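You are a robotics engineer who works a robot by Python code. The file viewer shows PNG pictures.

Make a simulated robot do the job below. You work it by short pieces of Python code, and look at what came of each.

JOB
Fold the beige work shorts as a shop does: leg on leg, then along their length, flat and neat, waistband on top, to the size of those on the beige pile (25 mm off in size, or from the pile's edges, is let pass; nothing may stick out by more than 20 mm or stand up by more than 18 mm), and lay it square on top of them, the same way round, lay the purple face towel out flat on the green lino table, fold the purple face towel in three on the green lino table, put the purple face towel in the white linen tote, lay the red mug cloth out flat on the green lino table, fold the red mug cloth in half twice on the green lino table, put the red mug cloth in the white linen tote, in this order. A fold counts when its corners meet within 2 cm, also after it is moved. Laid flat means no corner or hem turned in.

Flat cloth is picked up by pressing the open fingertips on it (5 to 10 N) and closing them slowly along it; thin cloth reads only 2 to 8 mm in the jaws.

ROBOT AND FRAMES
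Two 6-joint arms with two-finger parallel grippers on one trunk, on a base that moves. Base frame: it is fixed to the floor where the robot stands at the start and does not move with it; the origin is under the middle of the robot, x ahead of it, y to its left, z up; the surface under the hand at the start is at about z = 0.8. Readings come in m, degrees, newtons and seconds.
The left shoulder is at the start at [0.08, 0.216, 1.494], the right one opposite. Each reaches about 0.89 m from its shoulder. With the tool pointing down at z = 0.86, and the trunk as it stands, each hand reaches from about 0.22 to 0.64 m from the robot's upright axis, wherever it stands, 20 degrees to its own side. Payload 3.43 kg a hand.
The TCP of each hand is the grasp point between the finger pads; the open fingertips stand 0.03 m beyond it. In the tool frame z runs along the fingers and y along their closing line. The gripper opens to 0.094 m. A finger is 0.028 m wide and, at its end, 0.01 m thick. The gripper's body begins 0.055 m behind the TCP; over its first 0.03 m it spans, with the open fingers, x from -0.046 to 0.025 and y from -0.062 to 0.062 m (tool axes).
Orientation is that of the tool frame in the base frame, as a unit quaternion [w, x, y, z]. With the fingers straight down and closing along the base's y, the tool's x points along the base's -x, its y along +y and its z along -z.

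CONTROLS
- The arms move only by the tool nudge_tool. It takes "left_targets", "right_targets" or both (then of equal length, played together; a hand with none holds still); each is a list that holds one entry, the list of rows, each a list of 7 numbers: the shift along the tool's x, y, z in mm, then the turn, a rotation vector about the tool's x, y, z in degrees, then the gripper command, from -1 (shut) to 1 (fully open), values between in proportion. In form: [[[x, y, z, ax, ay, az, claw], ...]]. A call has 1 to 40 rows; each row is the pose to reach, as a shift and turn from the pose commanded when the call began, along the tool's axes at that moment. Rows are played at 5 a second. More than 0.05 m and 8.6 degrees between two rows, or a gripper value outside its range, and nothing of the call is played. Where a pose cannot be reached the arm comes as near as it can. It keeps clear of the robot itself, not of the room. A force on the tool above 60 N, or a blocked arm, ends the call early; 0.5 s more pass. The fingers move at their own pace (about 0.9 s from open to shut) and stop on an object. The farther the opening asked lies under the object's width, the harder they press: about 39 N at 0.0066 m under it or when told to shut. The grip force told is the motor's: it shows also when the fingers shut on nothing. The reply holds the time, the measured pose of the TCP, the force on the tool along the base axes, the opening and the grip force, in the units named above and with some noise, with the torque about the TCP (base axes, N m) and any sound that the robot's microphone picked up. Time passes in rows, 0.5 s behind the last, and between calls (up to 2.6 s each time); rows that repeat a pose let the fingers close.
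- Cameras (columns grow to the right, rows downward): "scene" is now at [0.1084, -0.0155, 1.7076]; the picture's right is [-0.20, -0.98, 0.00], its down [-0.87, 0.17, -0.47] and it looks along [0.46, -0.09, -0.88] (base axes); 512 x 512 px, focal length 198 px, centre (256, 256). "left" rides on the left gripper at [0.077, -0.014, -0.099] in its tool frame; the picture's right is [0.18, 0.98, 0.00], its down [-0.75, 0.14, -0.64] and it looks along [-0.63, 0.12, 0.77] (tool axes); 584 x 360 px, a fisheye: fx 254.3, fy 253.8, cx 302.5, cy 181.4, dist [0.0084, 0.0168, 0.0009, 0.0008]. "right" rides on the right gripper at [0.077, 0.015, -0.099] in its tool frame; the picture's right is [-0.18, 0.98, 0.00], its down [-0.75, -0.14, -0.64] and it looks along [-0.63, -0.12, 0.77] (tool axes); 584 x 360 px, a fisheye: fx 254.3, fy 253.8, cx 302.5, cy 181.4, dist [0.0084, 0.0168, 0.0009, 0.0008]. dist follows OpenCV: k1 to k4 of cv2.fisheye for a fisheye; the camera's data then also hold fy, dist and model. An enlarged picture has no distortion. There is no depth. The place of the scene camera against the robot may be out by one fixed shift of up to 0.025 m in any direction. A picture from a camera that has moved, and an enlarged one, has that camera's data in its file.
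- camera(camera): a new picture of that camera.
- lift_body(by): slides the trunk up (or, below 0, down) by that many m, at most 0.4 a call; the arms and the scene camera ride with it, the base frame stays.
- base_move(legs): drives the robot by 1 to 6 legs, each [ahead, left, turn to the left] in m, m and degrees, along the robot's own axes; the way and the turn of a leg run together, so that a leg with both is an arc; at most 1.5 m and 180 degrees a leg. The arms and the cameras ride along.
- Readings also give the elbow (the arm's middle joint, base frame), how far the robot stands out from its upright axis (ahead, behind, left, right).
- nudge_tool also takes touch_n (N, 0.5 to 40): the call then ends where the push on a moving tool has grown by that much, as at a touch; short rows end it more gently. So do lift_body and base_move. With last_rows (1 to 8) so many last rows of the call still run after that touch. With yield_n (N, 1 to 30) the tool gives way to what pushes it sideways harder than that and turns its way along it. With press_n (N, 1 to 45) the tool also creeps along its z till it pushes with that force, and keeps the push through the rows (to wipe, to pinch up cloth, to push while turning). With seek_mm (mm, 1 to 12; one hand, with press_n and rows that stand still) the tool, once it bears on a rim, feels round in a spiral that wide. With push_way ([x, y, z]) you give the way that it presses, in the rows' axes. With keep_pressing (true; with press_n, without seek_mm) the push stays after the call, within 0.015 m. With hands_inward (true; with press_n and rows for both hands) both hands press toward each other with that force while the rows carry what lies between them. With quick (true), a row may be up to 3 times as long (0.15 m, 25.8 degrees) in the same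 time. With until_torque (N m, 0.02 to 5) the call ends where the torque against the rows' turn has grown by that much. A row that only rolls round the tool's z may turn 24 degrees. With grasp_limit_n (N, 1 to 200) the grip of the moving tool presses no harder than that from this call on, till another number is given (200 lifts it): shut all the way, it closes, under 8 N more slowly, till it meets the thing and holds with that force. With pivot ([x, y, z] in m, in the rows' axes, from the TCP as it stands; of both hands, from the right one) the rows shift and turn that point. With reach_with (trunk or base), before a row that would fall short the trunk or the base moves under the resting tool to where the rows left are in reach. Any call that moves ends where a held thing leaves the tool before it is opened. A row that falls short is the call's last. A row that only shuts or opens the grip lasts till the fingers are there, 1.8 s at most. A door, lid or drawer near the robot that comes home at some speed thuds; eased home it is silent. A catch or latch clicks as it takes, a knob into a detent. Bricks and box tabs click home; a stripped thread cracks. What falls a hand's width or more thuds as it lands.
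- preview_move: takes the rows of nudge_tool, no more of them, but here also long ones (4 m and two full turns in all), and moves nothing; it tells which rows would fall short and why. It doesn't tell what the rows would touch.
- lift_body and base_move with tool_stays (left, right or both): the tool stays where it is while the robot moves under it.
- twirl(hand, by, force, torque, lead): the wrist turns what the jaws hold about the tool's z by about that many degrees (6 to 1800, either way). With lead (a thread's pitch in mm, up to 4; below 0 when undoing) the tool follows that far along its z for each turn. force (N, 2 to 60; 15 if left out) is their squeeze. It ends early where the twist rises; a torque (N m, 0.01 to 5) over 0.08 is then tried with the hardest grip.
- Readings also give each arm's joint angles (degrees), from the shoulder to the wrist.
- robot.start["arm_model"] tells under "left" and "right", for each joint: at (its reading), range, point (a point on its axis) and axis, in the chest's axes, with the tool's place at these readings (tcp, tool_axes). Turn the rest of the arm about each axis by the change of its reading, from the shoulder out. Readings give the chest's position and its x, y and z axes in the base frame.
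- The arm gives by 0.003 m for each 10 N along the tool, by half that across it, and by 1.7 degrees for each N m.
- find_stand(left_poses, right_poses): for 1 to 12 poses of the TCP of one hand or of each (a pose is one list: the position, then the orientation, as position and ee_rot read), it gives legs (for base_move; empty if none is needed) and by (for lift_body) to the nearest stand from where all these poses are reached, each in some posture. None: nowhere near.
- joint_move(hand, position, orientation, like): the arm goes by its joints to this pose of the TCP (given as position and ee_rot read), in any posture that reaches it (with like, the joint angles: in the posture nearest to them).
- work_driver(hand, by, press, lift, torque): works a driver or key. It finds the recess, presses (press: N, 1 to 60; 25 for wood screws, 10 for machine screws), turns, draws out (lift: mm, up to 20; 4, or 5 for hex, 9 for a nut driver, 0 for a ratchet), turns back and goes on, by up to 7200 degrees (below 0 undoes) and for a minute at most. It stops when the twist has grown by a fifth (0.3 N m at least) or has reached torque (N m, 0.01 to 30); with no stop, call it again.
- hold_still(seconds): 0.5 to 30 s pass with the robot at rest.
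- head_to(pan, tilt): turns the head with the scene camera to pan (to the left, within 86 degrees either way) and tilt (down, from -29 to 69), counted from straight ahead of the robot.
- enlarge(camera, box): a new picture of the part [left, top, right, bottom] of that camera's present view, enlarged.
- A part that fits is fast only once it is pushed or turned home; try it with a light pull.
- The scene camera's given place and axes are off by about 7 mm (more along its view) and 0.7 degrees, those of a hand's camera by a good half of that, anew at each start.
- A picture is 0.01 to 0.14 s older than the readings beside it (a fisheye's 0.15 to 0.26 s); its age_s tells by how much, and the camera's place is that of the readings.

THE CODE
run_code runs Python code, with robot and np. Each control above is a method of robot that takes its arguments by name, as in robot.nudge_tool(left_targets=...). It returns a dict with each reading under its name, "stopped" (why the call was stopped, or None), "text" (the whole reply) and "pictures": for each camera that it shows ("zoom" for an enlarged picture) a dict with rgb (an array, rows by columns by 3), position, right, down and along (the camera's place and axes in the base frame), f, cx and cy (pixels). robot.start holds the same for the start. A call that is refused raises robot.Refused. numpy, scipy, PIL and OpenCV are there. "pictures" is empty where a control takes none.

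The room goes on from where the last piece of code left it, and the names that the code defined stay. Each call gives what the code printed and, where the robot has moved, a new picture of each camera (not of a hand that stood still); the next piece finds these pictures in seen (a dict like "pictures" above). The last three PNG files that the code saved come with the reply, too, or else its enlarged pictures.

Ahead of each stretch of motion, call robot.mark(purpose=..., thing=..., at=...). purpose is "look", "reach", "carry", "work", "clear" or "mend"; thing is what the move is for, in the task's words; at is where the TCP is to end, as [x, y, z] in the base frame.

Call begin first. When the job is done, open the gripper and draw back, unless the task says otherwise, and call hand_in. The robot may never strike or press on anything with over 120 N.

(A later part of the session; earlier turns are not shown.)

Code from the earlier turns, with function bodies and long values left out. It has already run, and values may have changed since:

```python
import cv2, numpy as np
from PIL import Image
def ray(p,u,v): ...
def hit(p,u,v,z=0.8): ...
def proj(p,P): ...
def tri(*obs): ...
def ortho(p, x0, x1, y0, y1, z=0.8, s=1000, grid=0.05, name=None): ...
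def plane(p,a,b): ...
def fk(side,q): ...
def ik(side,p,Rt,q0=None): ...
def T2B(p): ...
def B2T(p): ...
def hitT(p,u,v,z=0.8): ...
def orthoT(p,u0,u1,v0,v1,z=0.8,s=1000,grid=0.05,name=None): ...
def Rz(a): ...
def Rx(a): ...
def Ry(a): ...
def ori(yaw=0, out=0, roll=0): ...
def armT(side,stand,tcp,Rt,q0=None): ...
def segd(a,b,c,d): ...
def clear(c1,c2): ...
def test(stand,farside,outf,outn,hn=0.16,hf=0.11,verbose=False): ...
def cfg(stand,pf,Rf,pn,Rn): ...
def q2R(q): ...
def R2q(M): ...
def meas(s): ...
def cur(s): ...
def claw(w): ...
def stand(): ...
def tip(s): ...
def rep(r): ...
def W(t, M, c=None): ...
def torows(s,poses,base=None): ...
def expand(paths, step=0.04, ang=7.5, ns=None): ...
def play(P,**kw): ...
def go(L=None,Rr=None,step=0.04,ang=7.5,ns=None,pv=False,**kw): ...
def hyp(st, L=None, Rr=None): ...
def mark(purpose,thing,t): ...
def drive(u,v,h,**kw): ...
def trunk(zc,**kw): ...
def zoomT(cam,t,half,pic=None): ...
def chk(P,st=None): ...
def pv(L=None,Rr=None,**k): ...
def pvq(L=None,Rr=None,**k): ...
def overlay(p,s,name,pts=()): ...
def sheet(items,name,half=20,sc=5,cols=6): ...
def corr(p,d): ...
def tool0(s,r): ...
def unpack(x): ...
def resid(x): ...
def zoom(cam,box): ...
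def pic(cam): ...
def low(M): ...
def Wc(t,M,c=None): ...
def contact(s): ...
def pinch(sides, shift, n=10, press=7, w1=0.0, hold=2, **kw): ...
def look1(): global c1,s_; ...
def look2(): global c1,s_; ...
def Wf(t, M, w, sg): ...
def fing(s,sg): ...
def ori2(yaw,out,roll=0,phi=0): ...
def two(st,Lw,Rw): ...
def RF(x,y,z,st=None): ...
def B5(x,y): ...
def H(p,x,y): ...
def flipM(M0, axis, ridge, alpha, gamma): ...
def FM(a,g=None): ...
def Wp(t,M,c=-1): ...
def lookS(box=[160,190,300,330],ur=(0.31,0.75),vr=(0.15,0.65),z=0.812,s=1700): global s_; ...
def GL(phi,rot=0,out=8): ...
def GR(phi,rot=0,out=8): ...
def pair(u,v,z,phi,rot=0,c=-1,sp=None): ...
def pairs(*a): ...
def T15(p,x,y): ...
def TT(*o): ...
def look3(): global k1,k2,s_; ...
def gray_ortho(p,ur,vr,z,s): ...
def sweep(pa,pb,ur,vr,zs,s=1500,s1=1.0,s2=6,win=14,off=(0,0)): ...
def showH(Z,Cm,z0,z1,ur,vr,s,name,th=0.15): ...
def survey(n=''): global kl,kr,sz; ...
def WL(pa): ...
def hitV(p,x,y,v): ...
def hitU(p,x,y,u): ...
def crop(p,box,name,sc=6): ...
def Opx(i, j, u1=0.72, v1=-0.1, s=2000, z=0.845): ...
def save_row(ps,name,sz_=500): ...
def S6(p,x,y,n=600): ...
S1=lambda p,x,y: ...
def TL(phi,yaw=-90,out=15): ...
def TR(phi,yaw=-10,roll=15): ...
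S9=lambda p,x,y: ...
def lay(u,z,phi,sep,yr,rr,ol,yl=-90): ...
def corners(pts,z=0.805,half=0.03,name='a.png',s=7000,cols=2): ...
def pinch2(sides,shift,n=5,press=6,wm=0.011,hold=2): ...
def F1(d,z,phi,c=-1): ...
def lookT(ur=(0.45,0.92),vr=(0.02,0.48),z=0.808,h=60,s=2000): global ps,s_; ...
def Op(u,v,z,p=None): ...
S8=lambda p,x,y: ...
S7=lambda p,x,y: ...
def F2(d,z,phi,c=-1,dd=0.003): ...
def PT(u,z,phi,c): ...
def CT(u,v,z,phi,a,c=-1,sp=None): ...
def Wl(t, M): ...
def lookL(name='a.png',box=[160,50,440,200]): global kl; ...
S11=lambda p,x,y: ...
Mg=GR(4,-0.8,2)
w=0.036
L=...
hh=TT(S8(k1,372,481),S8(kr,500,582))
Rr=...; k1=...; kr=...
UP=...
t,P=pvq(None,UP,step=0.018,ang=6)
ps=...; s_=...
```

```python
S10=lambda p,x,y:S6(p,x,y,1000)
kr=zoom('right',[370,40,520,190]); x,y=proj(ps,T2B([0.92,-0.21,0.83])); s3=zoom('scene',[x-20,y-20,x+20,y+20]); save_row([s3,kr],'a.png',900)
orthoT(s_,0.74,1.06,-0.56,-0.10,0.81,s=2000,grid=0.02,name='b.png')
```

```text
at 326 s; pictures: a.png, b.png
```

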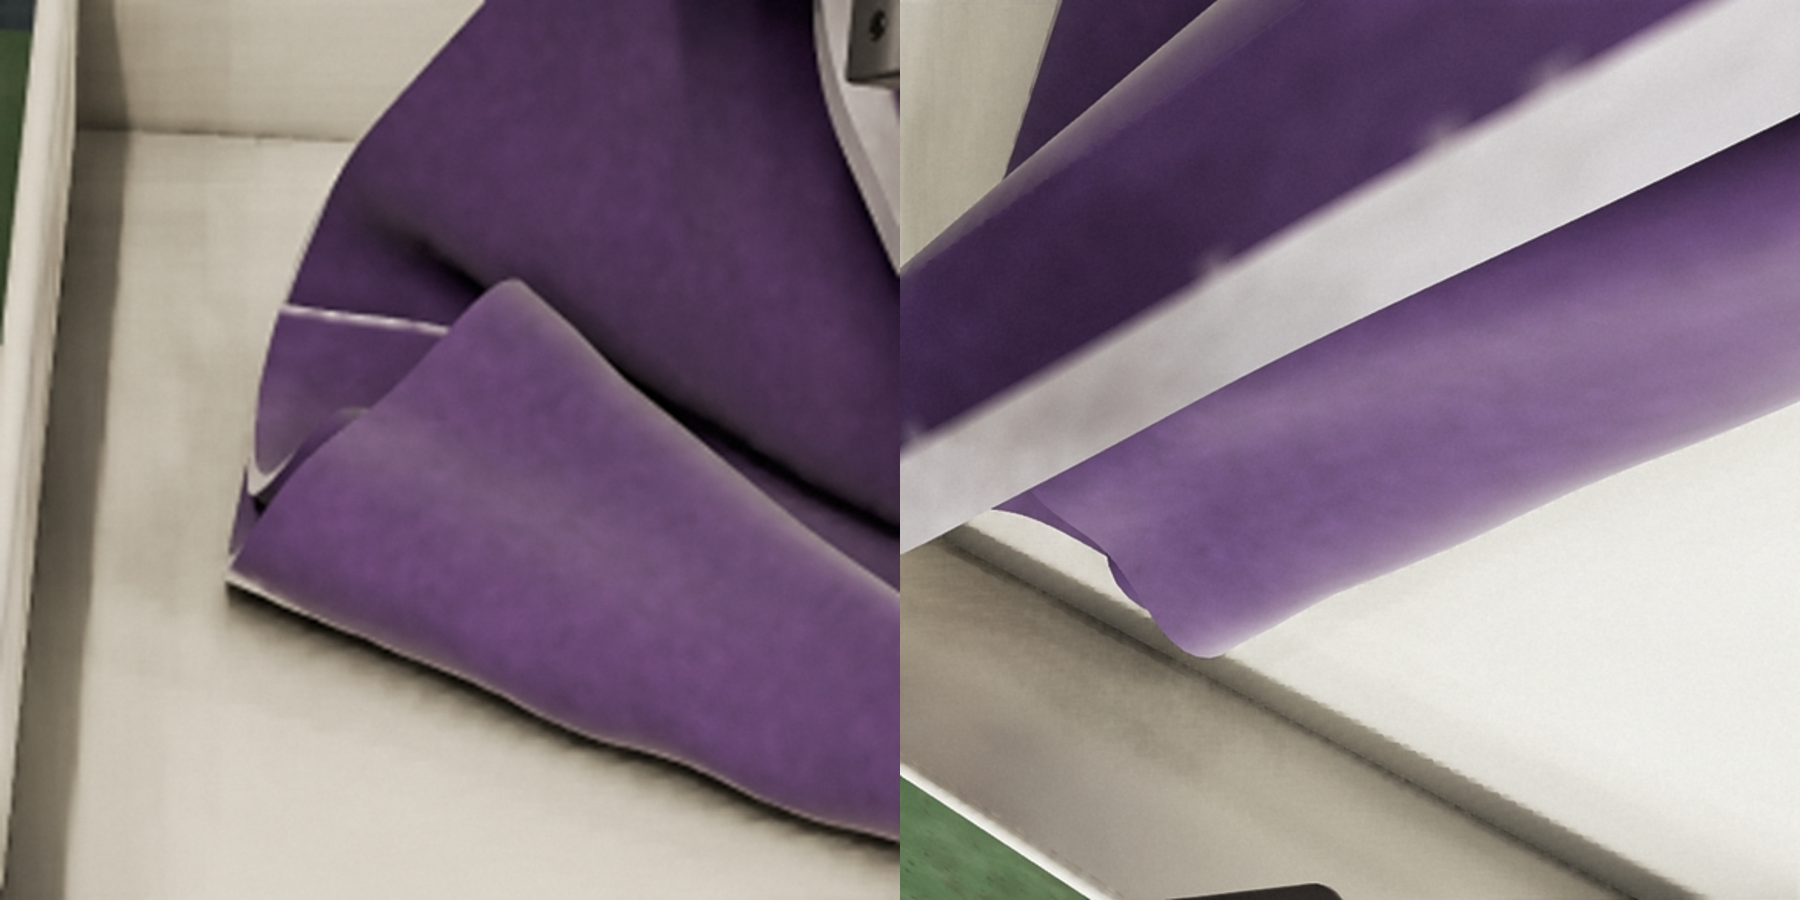

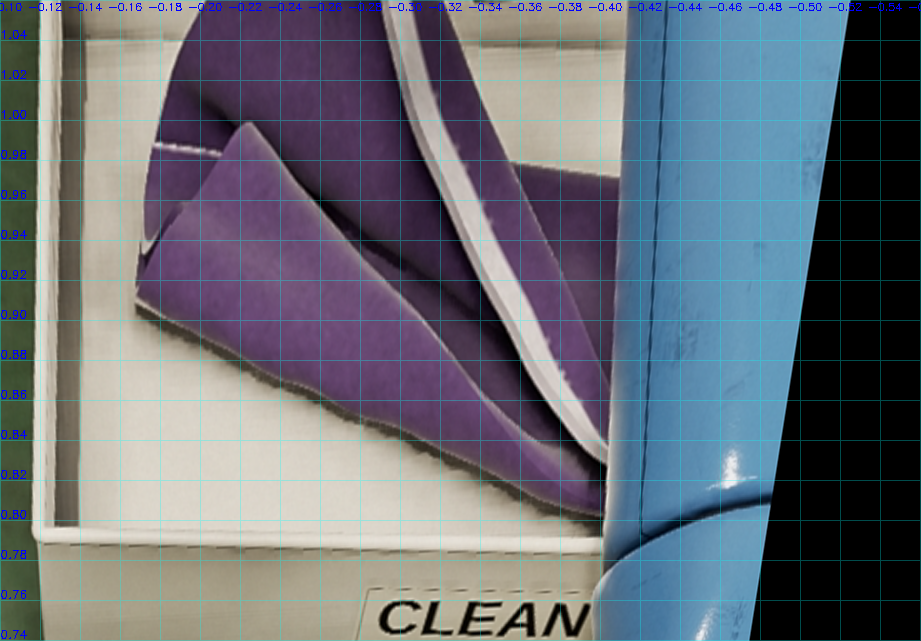

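```python
def HR(yaw,out,phi): return Ry(-phi)@ori(yaw,out)
Rr=[W([0.95,-0.27,1.02],HR(75,18,54),-1),W([0.92,-0.29,1.12],HR(0,0,62),-1),W([0.90,-0.30,1.19],HR(-80,-15,68),-1)]
t,P=pvq(None,Rr,step=0.03,ang=8.2); print(t,len(P['right'])); chk(P)
```

```text
every row is in reach 23
0 [  -1.   41.   87.   13. -105.  -84.] 0.0 [ -8.  46.  67.  22. -64. -91.] 0.0 clear 0.167 elb 0.98 1.01
1 [  -1.   41.   87.   13. -105.  -84.] 0.0 [ -8.  44.  75.  18. -64. -84.] 0.0 clear 0.170 elb 0.98 1.00
2 [  -1.   41.   87.   13. -105.  -84.] 0.0 [ -9.  43.  81.  14. -65. -78.] 0.0 clear 0.175 elb 0.98 0.99
3 [  -1.   41.   87.   13. -105.  -84.] 0.0 [ -9.  42.  83.  12. -65. -69.] 0.0 clear 0.175 elb 0.98 0.99
4 [  -1.   41.   87.   13. -105.  -84.] 0.0 [-10.  42.  85.  10. -66. -60.] 0.0 clear 0.176 elb 0.98 0.99
5 [  -1.   41.   87.   13. -105.  -84.] 0.0 [-10.  42.  87.   8. -66. -51.] 0.0 clear 0.177 elb 0.98 0.99
6 [  -1.   41.   87.   13. -105.  -84.] 0.0 [-11.  42.  88.   5. -67. -43.] 0.0 clear 0.179 elb 0.98 0.99
7 [  -1.   41.   87.   13. -105.  -84.] 0.0 [-11.  42.  90.   2. -69. -34.] 0.0 clear 0.181 elb 0.98 0.99
8 [  -1.   41.   87.   13. -105.  -84.] 0.0 [-12.  43.  91.  -0. -70. -25.] 0.0 clear 0.183 elb 0.98 0.99
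9 [  -1.   41.   87.   13. -105.  -84.] 0.0 [-13.  44.  92.  -3. -72. -17.] 0.0 clear 0.185 elb 0.98 0.99
10 [  -1.   41.   87.   13. -105.  -84.] 0.0 [-13.  44.  93.  -5. -74.  -9.] 0.0 clear 0.186 elb 0.98 1.00
11 [  -1.   41.   87.   13. -105.  -84.] 0.0 [-14.  46.  93.  -8. -76.  -1.] 0.0 clear 0.189 elb 0.98 1.00
12 [  -1.   41.   87.   13. -105.  -84.] 0.0 [-15.  47.  94. -10. -79.   7.] 0.0 clear 0.191 elb 0.98 1.01
13 [  -1.   41.   87.   13. -105.  -84.] 0.0 [-14.  47.  94.  -8. -81.  14.] 0.0 clear 0.192 elb 0.98 1.01
14 [  -1.   41.   87.   13. -105.  -84.] 0.0 [-13.  48.  95.  -5. -82.  21.] 0.0 clear 0.189 elb 0.98 1.02
15 [  -1.   41.   87.   13. -105.  -84.] 0.0 [-12.  49.  95.  -3. -83.  28.] 0.0 clear 0.187 elb 0.98 1.02
16 [  -1.   41.   87.   13. -105.  -84.] 0.0 [-11.  49.  96.  -1. -84.  35.] 0.0 clear 0.185 elb 0.98 1.02
17 [  -1.   41.   87.   13. -105.  -84.] 0.0 [-11.  50.  96.   2. -85.  43.] 0.0 clear 0.184 elb 0.98 1.02
18 [  -1.   41.   87.   13. -105.  -84.] 0.0 [-10.  50.  97.   4. -85.  50.] 0.0 clear 0.184 elb 0.98 1.03
19 [  -1.   41.   87.   13. -105.  -84.] 0.0 [ -9.  50.  98.   6. -85.  57.] 0.0 clear 0.186 elb 0.98 1.03
20 [  -1.   41.   87.   13. -105.  -84.] 0.0 [ -8.  50.  98.   8. -85.  65.] 0.0 clear 0.189 elb 0.98 1.03
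21 [  -1.   41.   87.   13. -105.  -84.] 0.0 [ -8.  50.  99.  10. -85.  72.] 0.0 clear 0.193 elb 0.98 1.03
22 [  -1.   41.   87.   13. -105.  -84.] 0.0 [ -7.  50. 100.  12. -85.  80.] 0.0 clear 0.198 elb 0.98 1.03
at 326 s; pictures: scene
```

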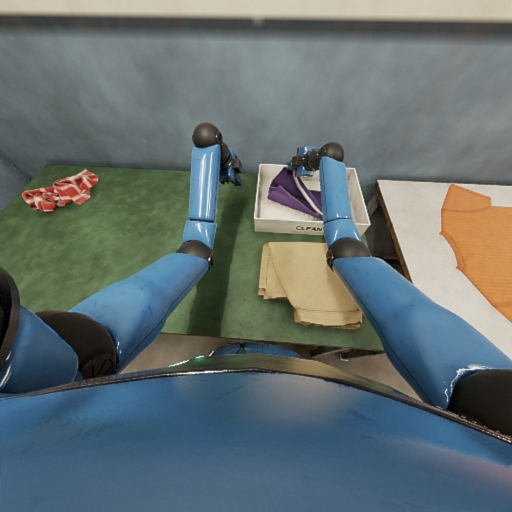

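```python
mark('mend','purple face towel: lift it out to refold it',[0.87,-0.30,1.46])
play(P)
trunk(1.495)
ps=pic('scene'); x,y=proj(ps,T2B([0.88,-0.28,1.15])); s_=zoom('scene',[x-90,y-90,x+90,y+90]); Image.fromarray(s_['rgb']).resize((1000,1000),Image.BICUBIC).save('a.png')
```

```text
t 331.4 stopped: None | stand [ 0.135 -0.169 -3.493  1.231]
  left tip [ 0.8505 -0.0549  0.9346] F [ 1.1 -1.8  0. ] w 0.0 g 29.8 q [-0.5, 41.0, 0.0, 86.7, 13.2, -104.7, -83.9]
  right tip [ 0.8994 -0.2997  1.1899] F [ 2.7  2.  -2.3] w 0.0026 g 39.0 q [-7.0, 50.3, 0.0, 100.0, 11.7, -84.7, 79.7]
   right joints allow a turn about the tool's z of: [90.0, -250.0]
t 335.1 stopped: None | stand [ 0.135 -0.169 -3.493  1.494]
  left tip [ 0.8501 -0.0548  1.198 ] F [ 1.8 -1.2 -1.4] w 0.0 g 29.2 q [-0.5, 41.0, 0.0, 86.7, 13.2, -104.7, -83.9]
  right tip [ 0.8988 -0.2997  1.4544] F [ 1.6  0.8 -1.6] w 0.0026 g 38.6 q [-6.9, 50.3, 0.0, 100.0, 11.9, -84.8, 79.9]
at 335 s; pictures: scene, right, left, a.png
```

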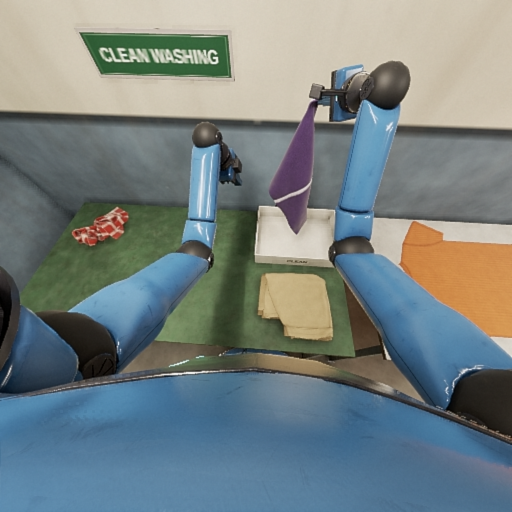

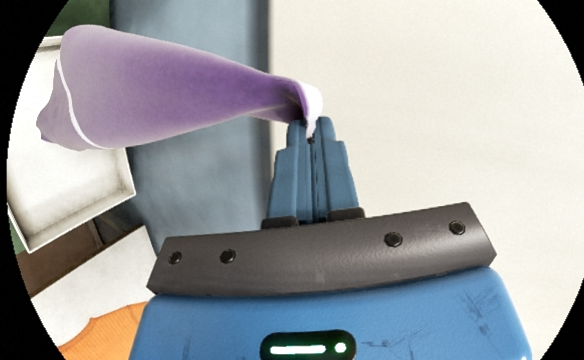

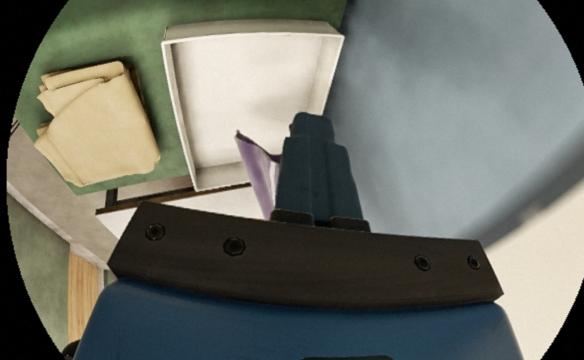

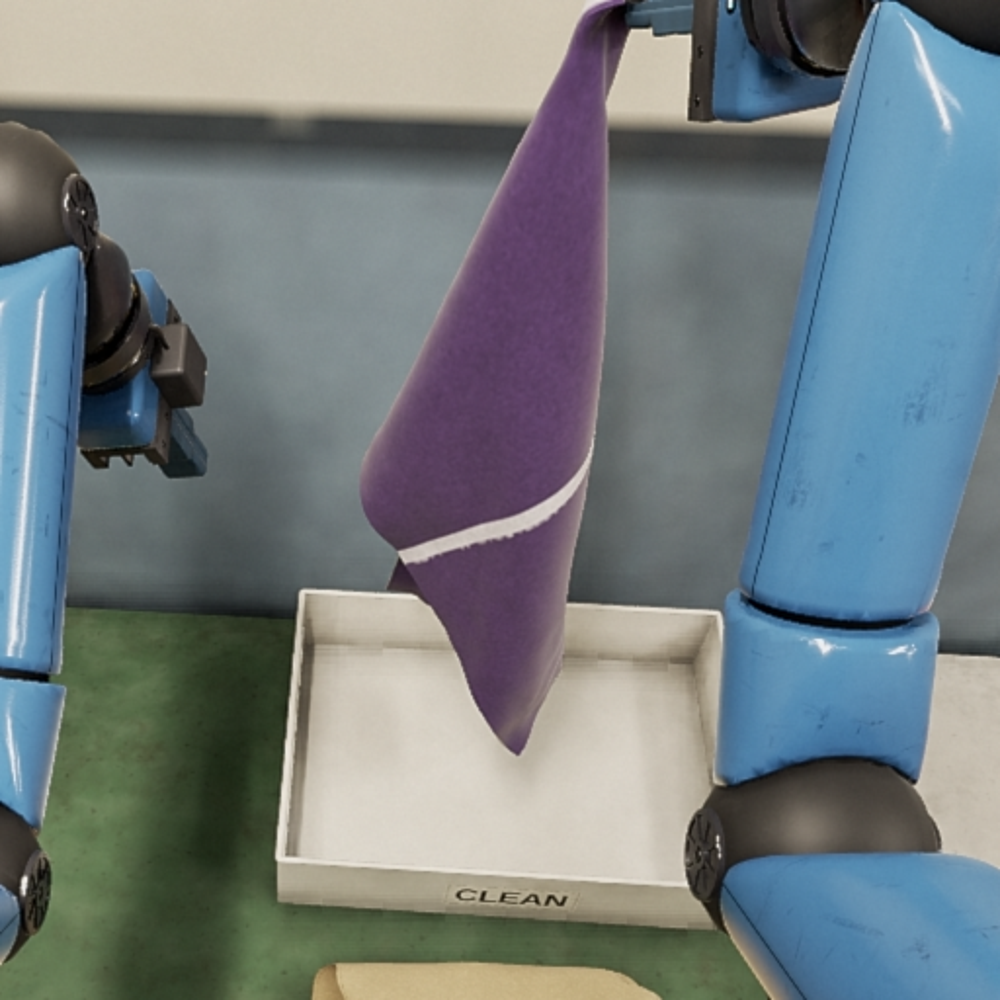

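```python
pl=pic('left'); print(TT(S10(s_,518,754),(pl,237,130)))
mark('mend','purple face towel: back to the table to refold it',[0.87,0.09,1.46])
drive(0.133,0.17,0)
ps=pic('scene'); x,y=proj(ps,T2B([0.88,0.09,1.15])); s_=zoom('scene',[x-90,y-90,x+90,y+90]); Image.fromarray(s_['rgb']).resize((1000,1000),Image.BICUBIC).save('a.png')
```

```text
(array([ 0.851 , -0.3354,  0.8864]), [[0.1, -0.0], [-0.0, -0.0]])
t 341.5 stopped: None | stand [ 0.134  0.17  -0.14   1.494]
  left tip [0.8416 0.3256 1.1985] F [-0.6  0.3  0.8] w 0.0 g 28.9 q [-0.5, 41.1, 0.0, 86.7, 13.2, -104.8, -83.9]
  right tip [0.9047 0.0845 1.4545] F [ 2.1  1.9 -1.3] w 0.0026 g 39.2 q [-7.1, 50.5, 0.0, 99.9, 11.4, -84.9, 80.2]
at 342 s; pictures: scene, right, left, a.png
```

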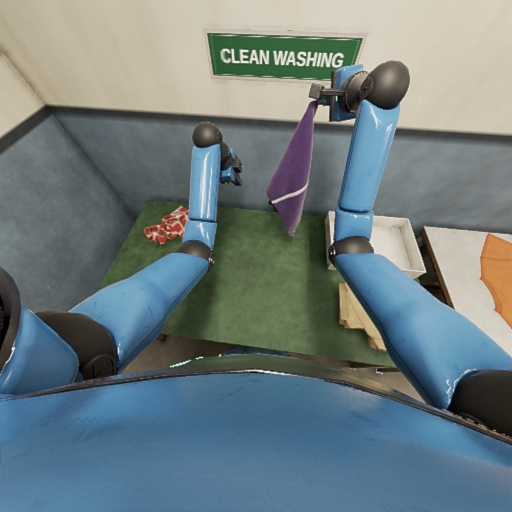

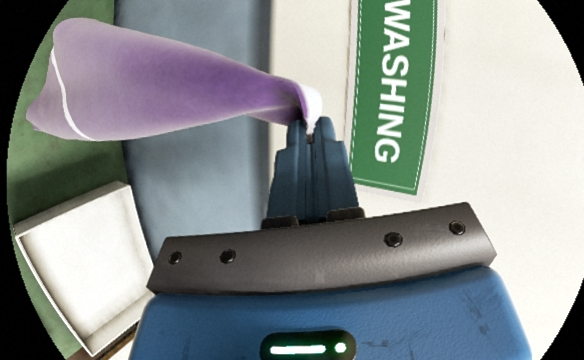

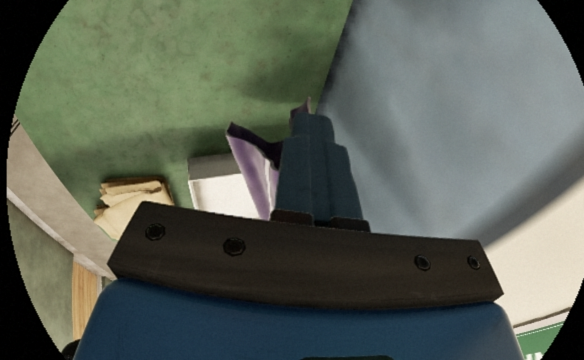

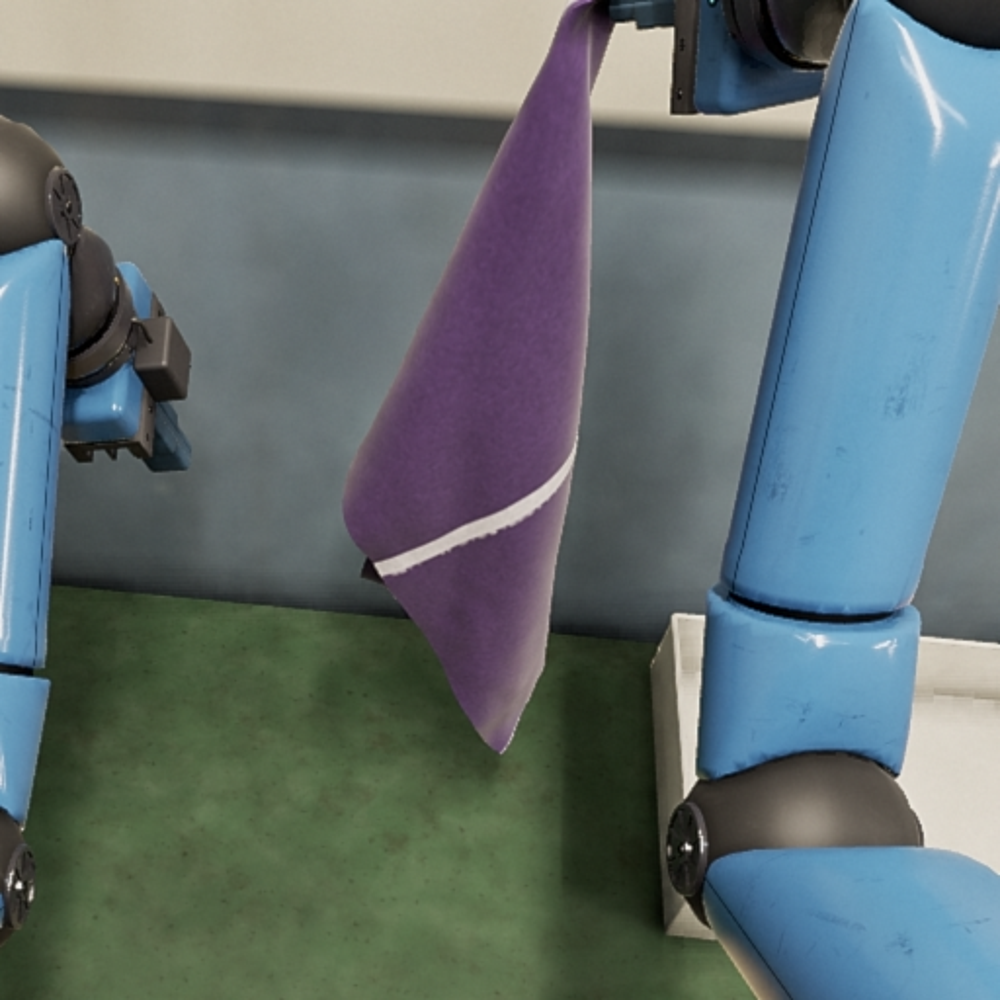

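```python
Mr=Rz(22)@HR(-80,-15,76)
Rr=[W([0.72,0.085,1.45],Mr,-1)]
L=[W([0.78,0.33,1.19],GL(35,0,62),claw(0.05))]
t,P=pvq(L,Rr,step=0.02,ang=5.5); print(t,len(P['right'])); chk(P)
if t.startswith('every'):
    mark('reach','purple face towel: free hem corner',[0.77,0.35,1.2])
    play(P)
    pl=pic('left'); Image.fromarray(pl['rgb']).resize((1168,720),Image.BICUBIC).save('b.png')
    ps=pic('scene'); x,y=proj(ps,T2B([0.74,0.12,1.17])); s_=zoom('scene',[x-90,y-90,x+90,y+90]); Image.fromarray(s_['rgb']).resize((1000,1000),Image.BICUBIC).save('a.png')
```

```text
every row is in reach 10
0 [   2.   39.   88.   19. -104.  -85.] 0.0 [ -7.  48. 104.  13. -87.  79.] 0.0 clear 0.222 elb 1.24 1.28
1 [   4.   38.   89.   25. -103.  -87.] 0.0 [ -6.  46. 108.  16. -88.  79.] 0.0 clear 0.245 elb 1.23 1.27
2 [   6.   36.   90.   31. -101.  -89.] 0.0 [ -5.  45. 112.  18. -90.  78.] 0.0 clear 0.267 elb 1.22 1.26
3 [   8.   35.   90.   36. -100.  -91.] 0.0 [ -5.  43. 116.  21. -91.  78.] 0.0 clear 0.288 elb 1.22 1.25
4 [  9.  34.  90.  42. -99. -93.] 0.0 [ -4.  41. 120.  23. -92.  77.] 0.0 clear 0.306 elb 1.21 1.25
5 [ 11.  33.  89.  48. -98. -96.] 0.0 [ -3.  39. 123.  26. -93.  77.] 0.0 clear 0.319 elb 1.21 1.24
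6 [ 13.  32.  87.  53. -98. -99.] 0.0 [ -2.  38. 126.  28. -94.  77.] 0.0 clear 0.321 elb 1.21 1.23
7 [  14.   31.   86.   59.  -98. -102.] 0.0 [ -1.  36. 130.  31. -95.  77.] 0.0 clear 0.321 elb 1.20 1.22
8 [  16.   31.   83.   64.  -98. -105.] 0.0 [ -0.  35. 133.  34. -96.  77.] 0.0 clear 0.321 elb 1.20 1.22
9 [  17.   30.   81.   69.  -98. -109.] 0.0 [  1.  33. 136.  37. -97.  77.] 0.0 clear 0.321 elb 1.20 1.21
t 348.0 stopped: None | stand [ 0.134  0.168 -0.163  1.494]
  left tip [0.7803 0.3281 1.1903] F [ 1.5 -1.  -0.1] w 0.0502 g 0.2 q [17.0, 30.6, 0.0, 80.8, 68.5, -98.1, -108.6]
  right tip [0.72   0.0834 1.4502] F [ 2.   2.8 -1.1] w 0.0026 g 39.3 q [0.8, 33.2, 0.0, 135.6, 37.0, -97.2, 77.5]
   left joints allow a turn about the tool's z of: [60.0, -280.0] / right joints allow a turn about the tool's z of: [90.0, -250.0]
at 349 s; pictures: scene, right, left, b.png, a.png
```

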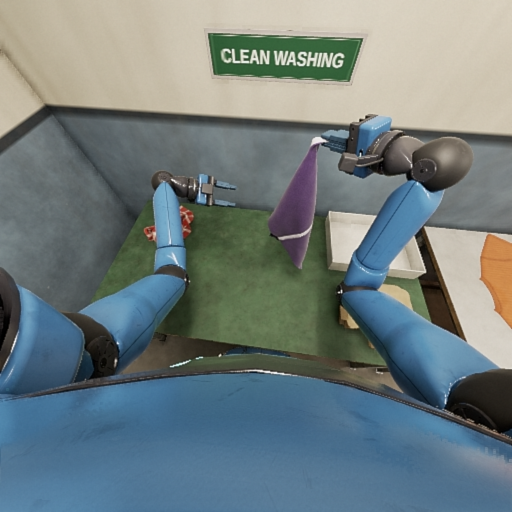

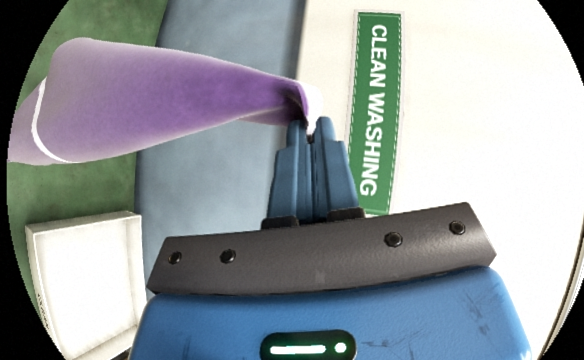

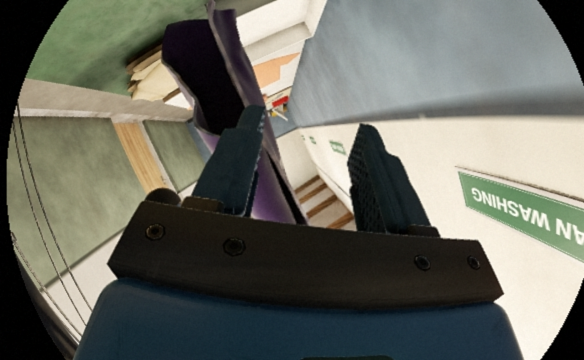

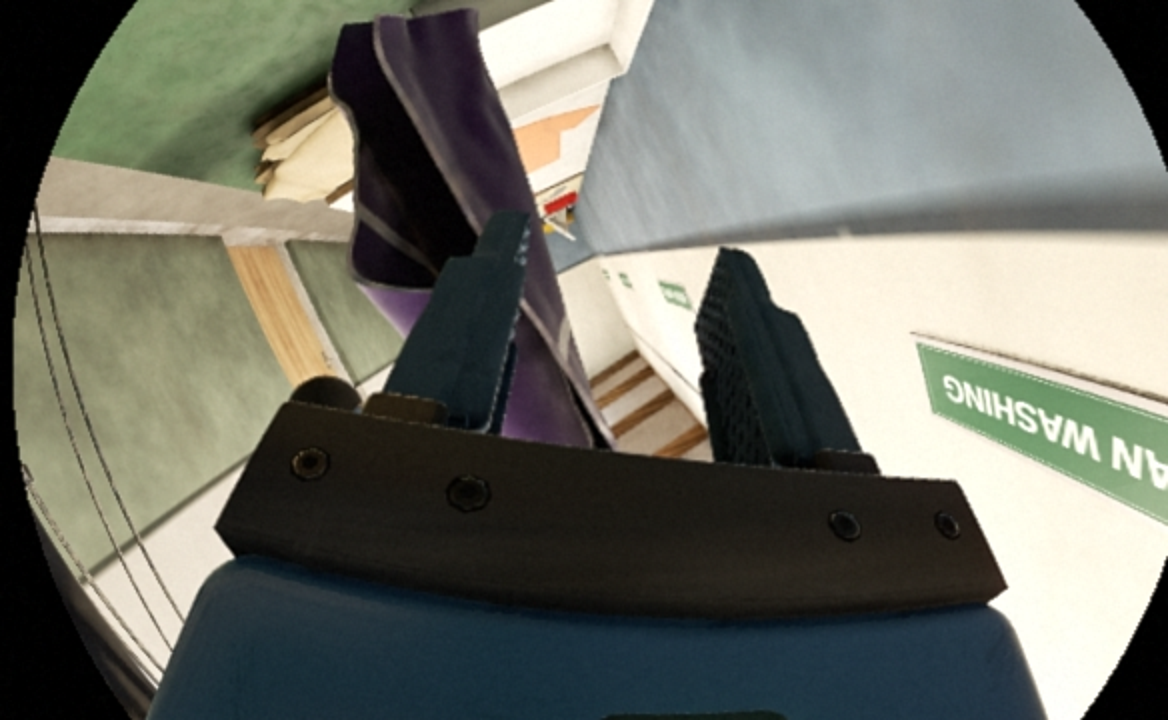

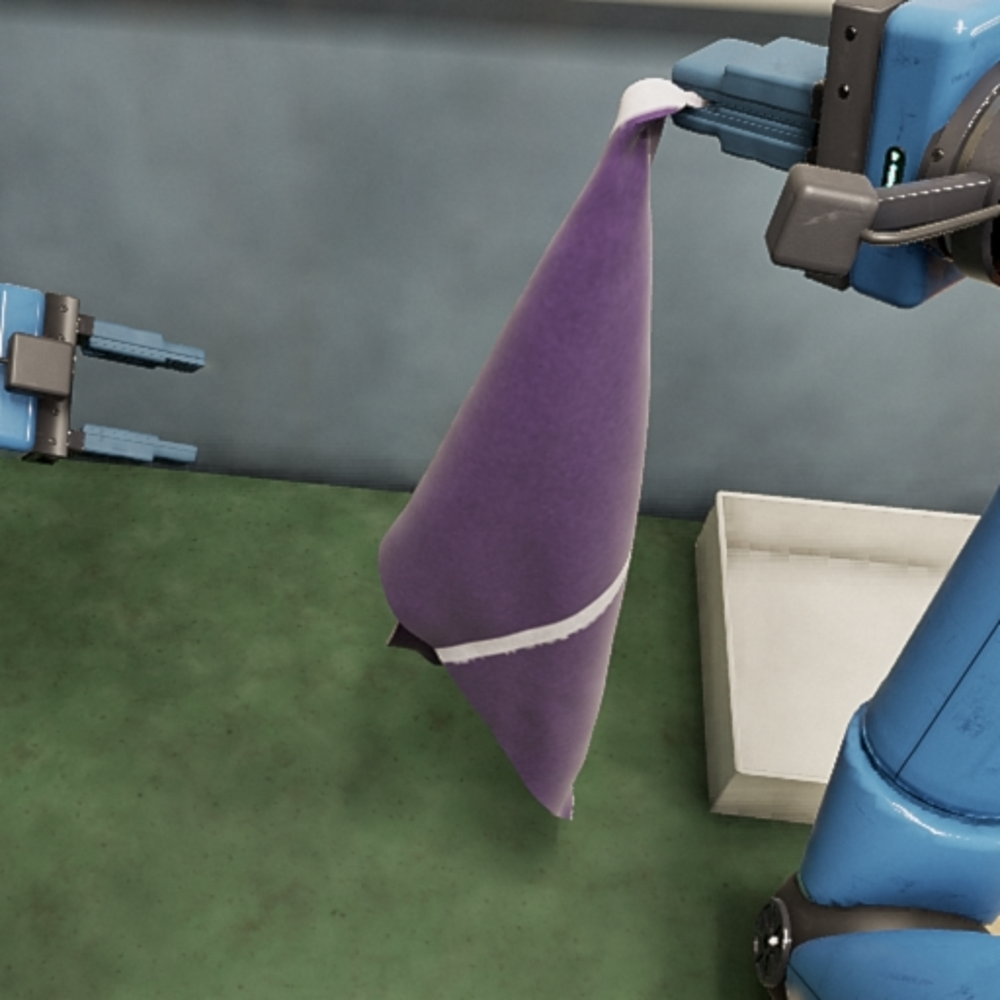

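```python
kl=zoom('left',[150,60,330,235]); Image.fromarray(np.rot90(kl['rgb'],2)).resize((1000,1000),Image.BICUBIC).save('a.png')
kr=zoom('right',[180,40,340,180]); Image.fromarray(np.rot90(kr['rgb'],1)).resize((900,900),Image.BICUBIC).save('b.png')
print(TT(S10(s_,441,657),H(pl,354,208)), TT(S10(s_,388,645),H(pl,378,17)))
```

```text
(array([0.6667, 0.1507, 1.0888]), [[-2.3, 4.0], [4.5, 0.6]]) (array([0.7377, 0.1875, 0.9974]), [[-1.8, 3.0], [4.3, 0.8]])
at 353 s; pictures: a.png, b.png
```

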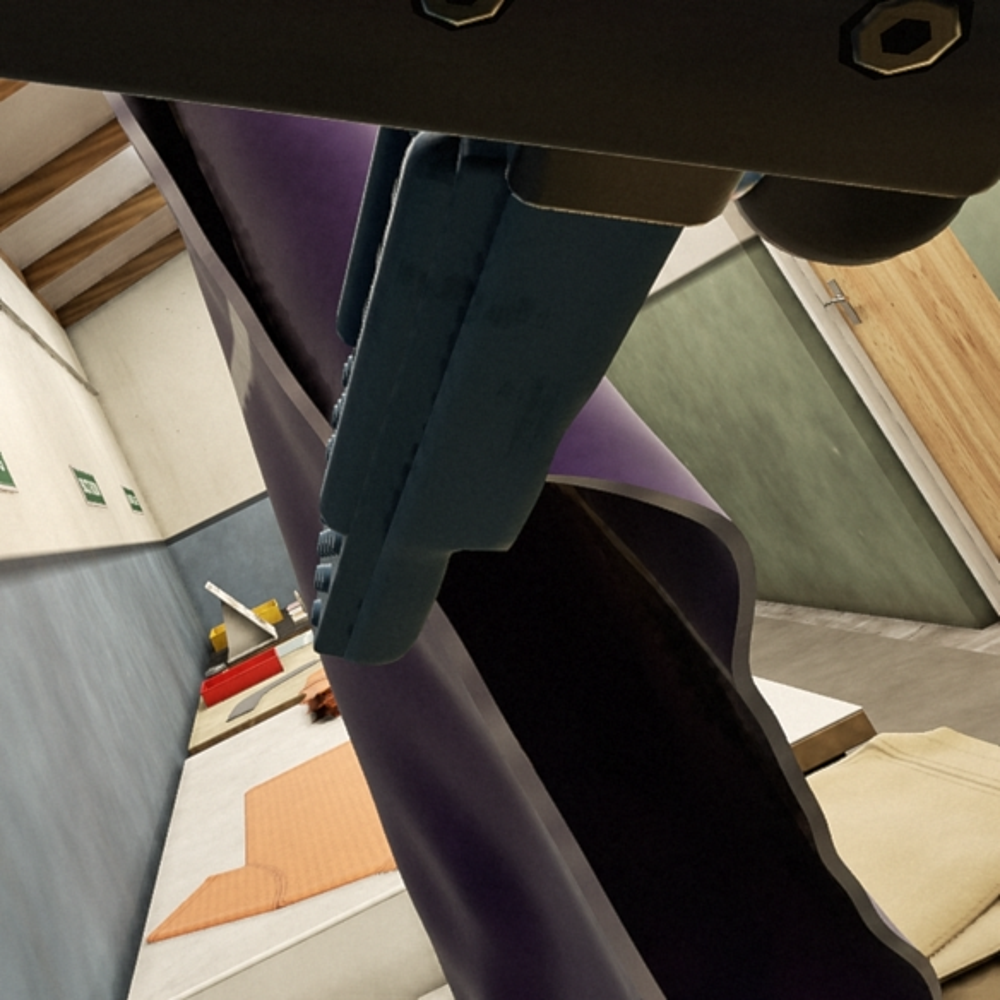

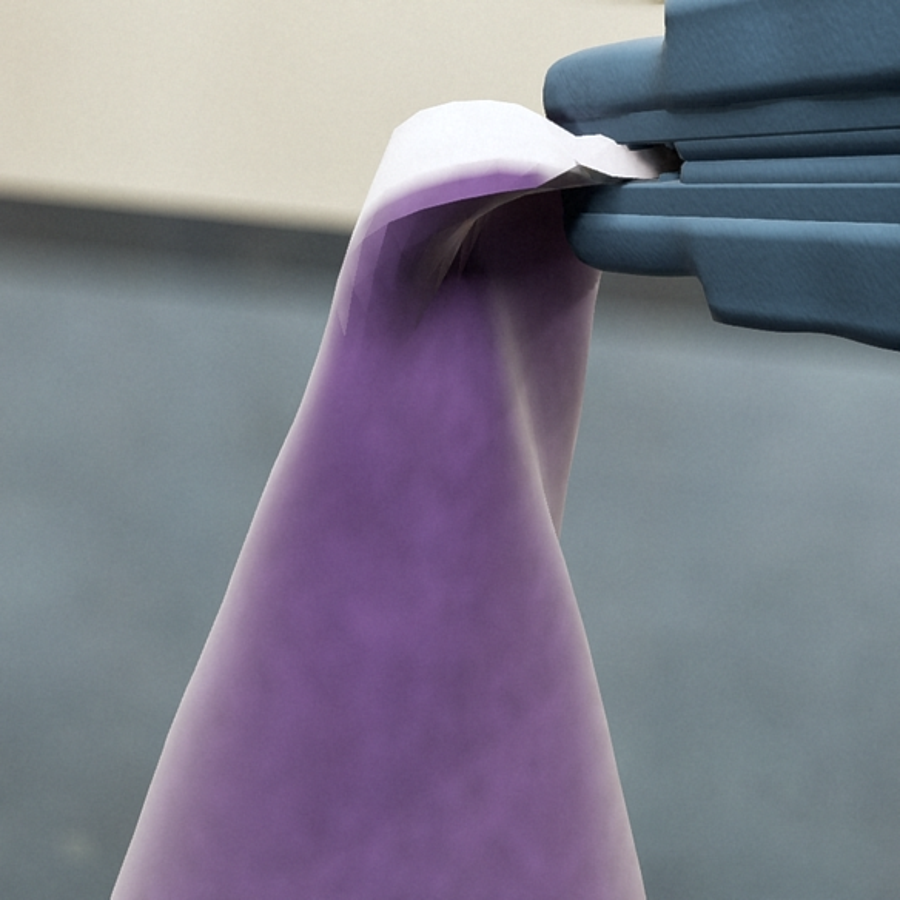

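```python
import inspect
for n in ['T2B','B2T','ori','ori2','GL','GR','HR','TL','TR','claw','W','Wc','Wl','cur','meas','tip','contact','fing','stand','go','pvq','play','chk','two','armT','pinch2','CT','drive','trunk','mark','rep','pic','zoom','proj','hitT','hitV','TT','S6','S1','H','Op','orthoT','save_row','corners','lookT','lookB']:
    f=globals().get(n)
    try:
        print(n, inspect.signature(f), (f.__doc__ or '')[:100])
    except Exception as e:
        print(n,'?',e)
print(stand())
s=pic('scene'); l=pic('left'); r=pic('right')
from PIL import Image
Image.fromarray(s['rgb']).resize((1024,1024),Image.LANCZOS).save('s.png')
Image.fromarray(l['rgb']).resize((1168,720),Image.LANCZOS).save('l.png')
Image.fromarray(r['rgb']).resize((1168,720),Image.LANCZOS).save('r.png')
```

```text
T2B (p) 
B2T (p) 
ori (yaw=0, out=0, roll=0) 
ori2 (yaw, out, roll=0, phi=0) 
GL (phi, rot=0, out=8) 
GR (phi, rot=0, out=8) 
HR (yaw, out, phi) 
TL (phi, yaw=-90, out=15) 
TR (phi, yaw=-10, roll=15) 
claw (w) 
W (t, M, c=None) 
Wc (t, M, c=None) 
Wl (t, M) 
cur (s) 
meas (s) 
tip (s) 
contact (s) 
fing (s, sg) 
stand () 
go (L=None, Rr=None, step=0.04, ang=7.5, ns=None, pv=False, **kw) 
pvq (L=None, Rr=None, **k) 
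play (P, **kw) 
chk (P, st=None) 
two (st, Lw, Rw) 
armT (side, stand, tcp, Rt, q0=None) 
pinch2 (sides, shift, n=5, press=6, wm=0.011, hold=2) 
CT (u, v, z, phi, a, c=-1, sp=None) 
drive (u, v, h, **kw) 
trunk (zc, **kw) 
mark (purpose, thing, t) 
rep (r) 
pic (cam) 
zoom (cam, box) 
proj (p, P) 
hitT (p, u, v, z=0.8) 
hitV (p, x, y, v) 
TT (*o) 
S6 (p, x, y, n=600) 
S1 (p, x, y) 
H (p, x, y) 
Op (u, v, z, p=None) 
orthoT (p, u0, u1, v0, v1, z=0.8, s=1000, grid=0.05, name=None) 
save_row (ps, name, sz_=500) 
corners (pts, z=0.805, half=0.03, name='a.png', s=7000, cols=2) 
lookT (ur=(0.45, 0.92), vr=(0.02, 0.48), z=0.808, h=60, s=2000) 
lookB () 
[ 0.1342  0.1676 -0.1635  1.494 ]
at 353 s; pictures: s.png, l.png, r.png
```

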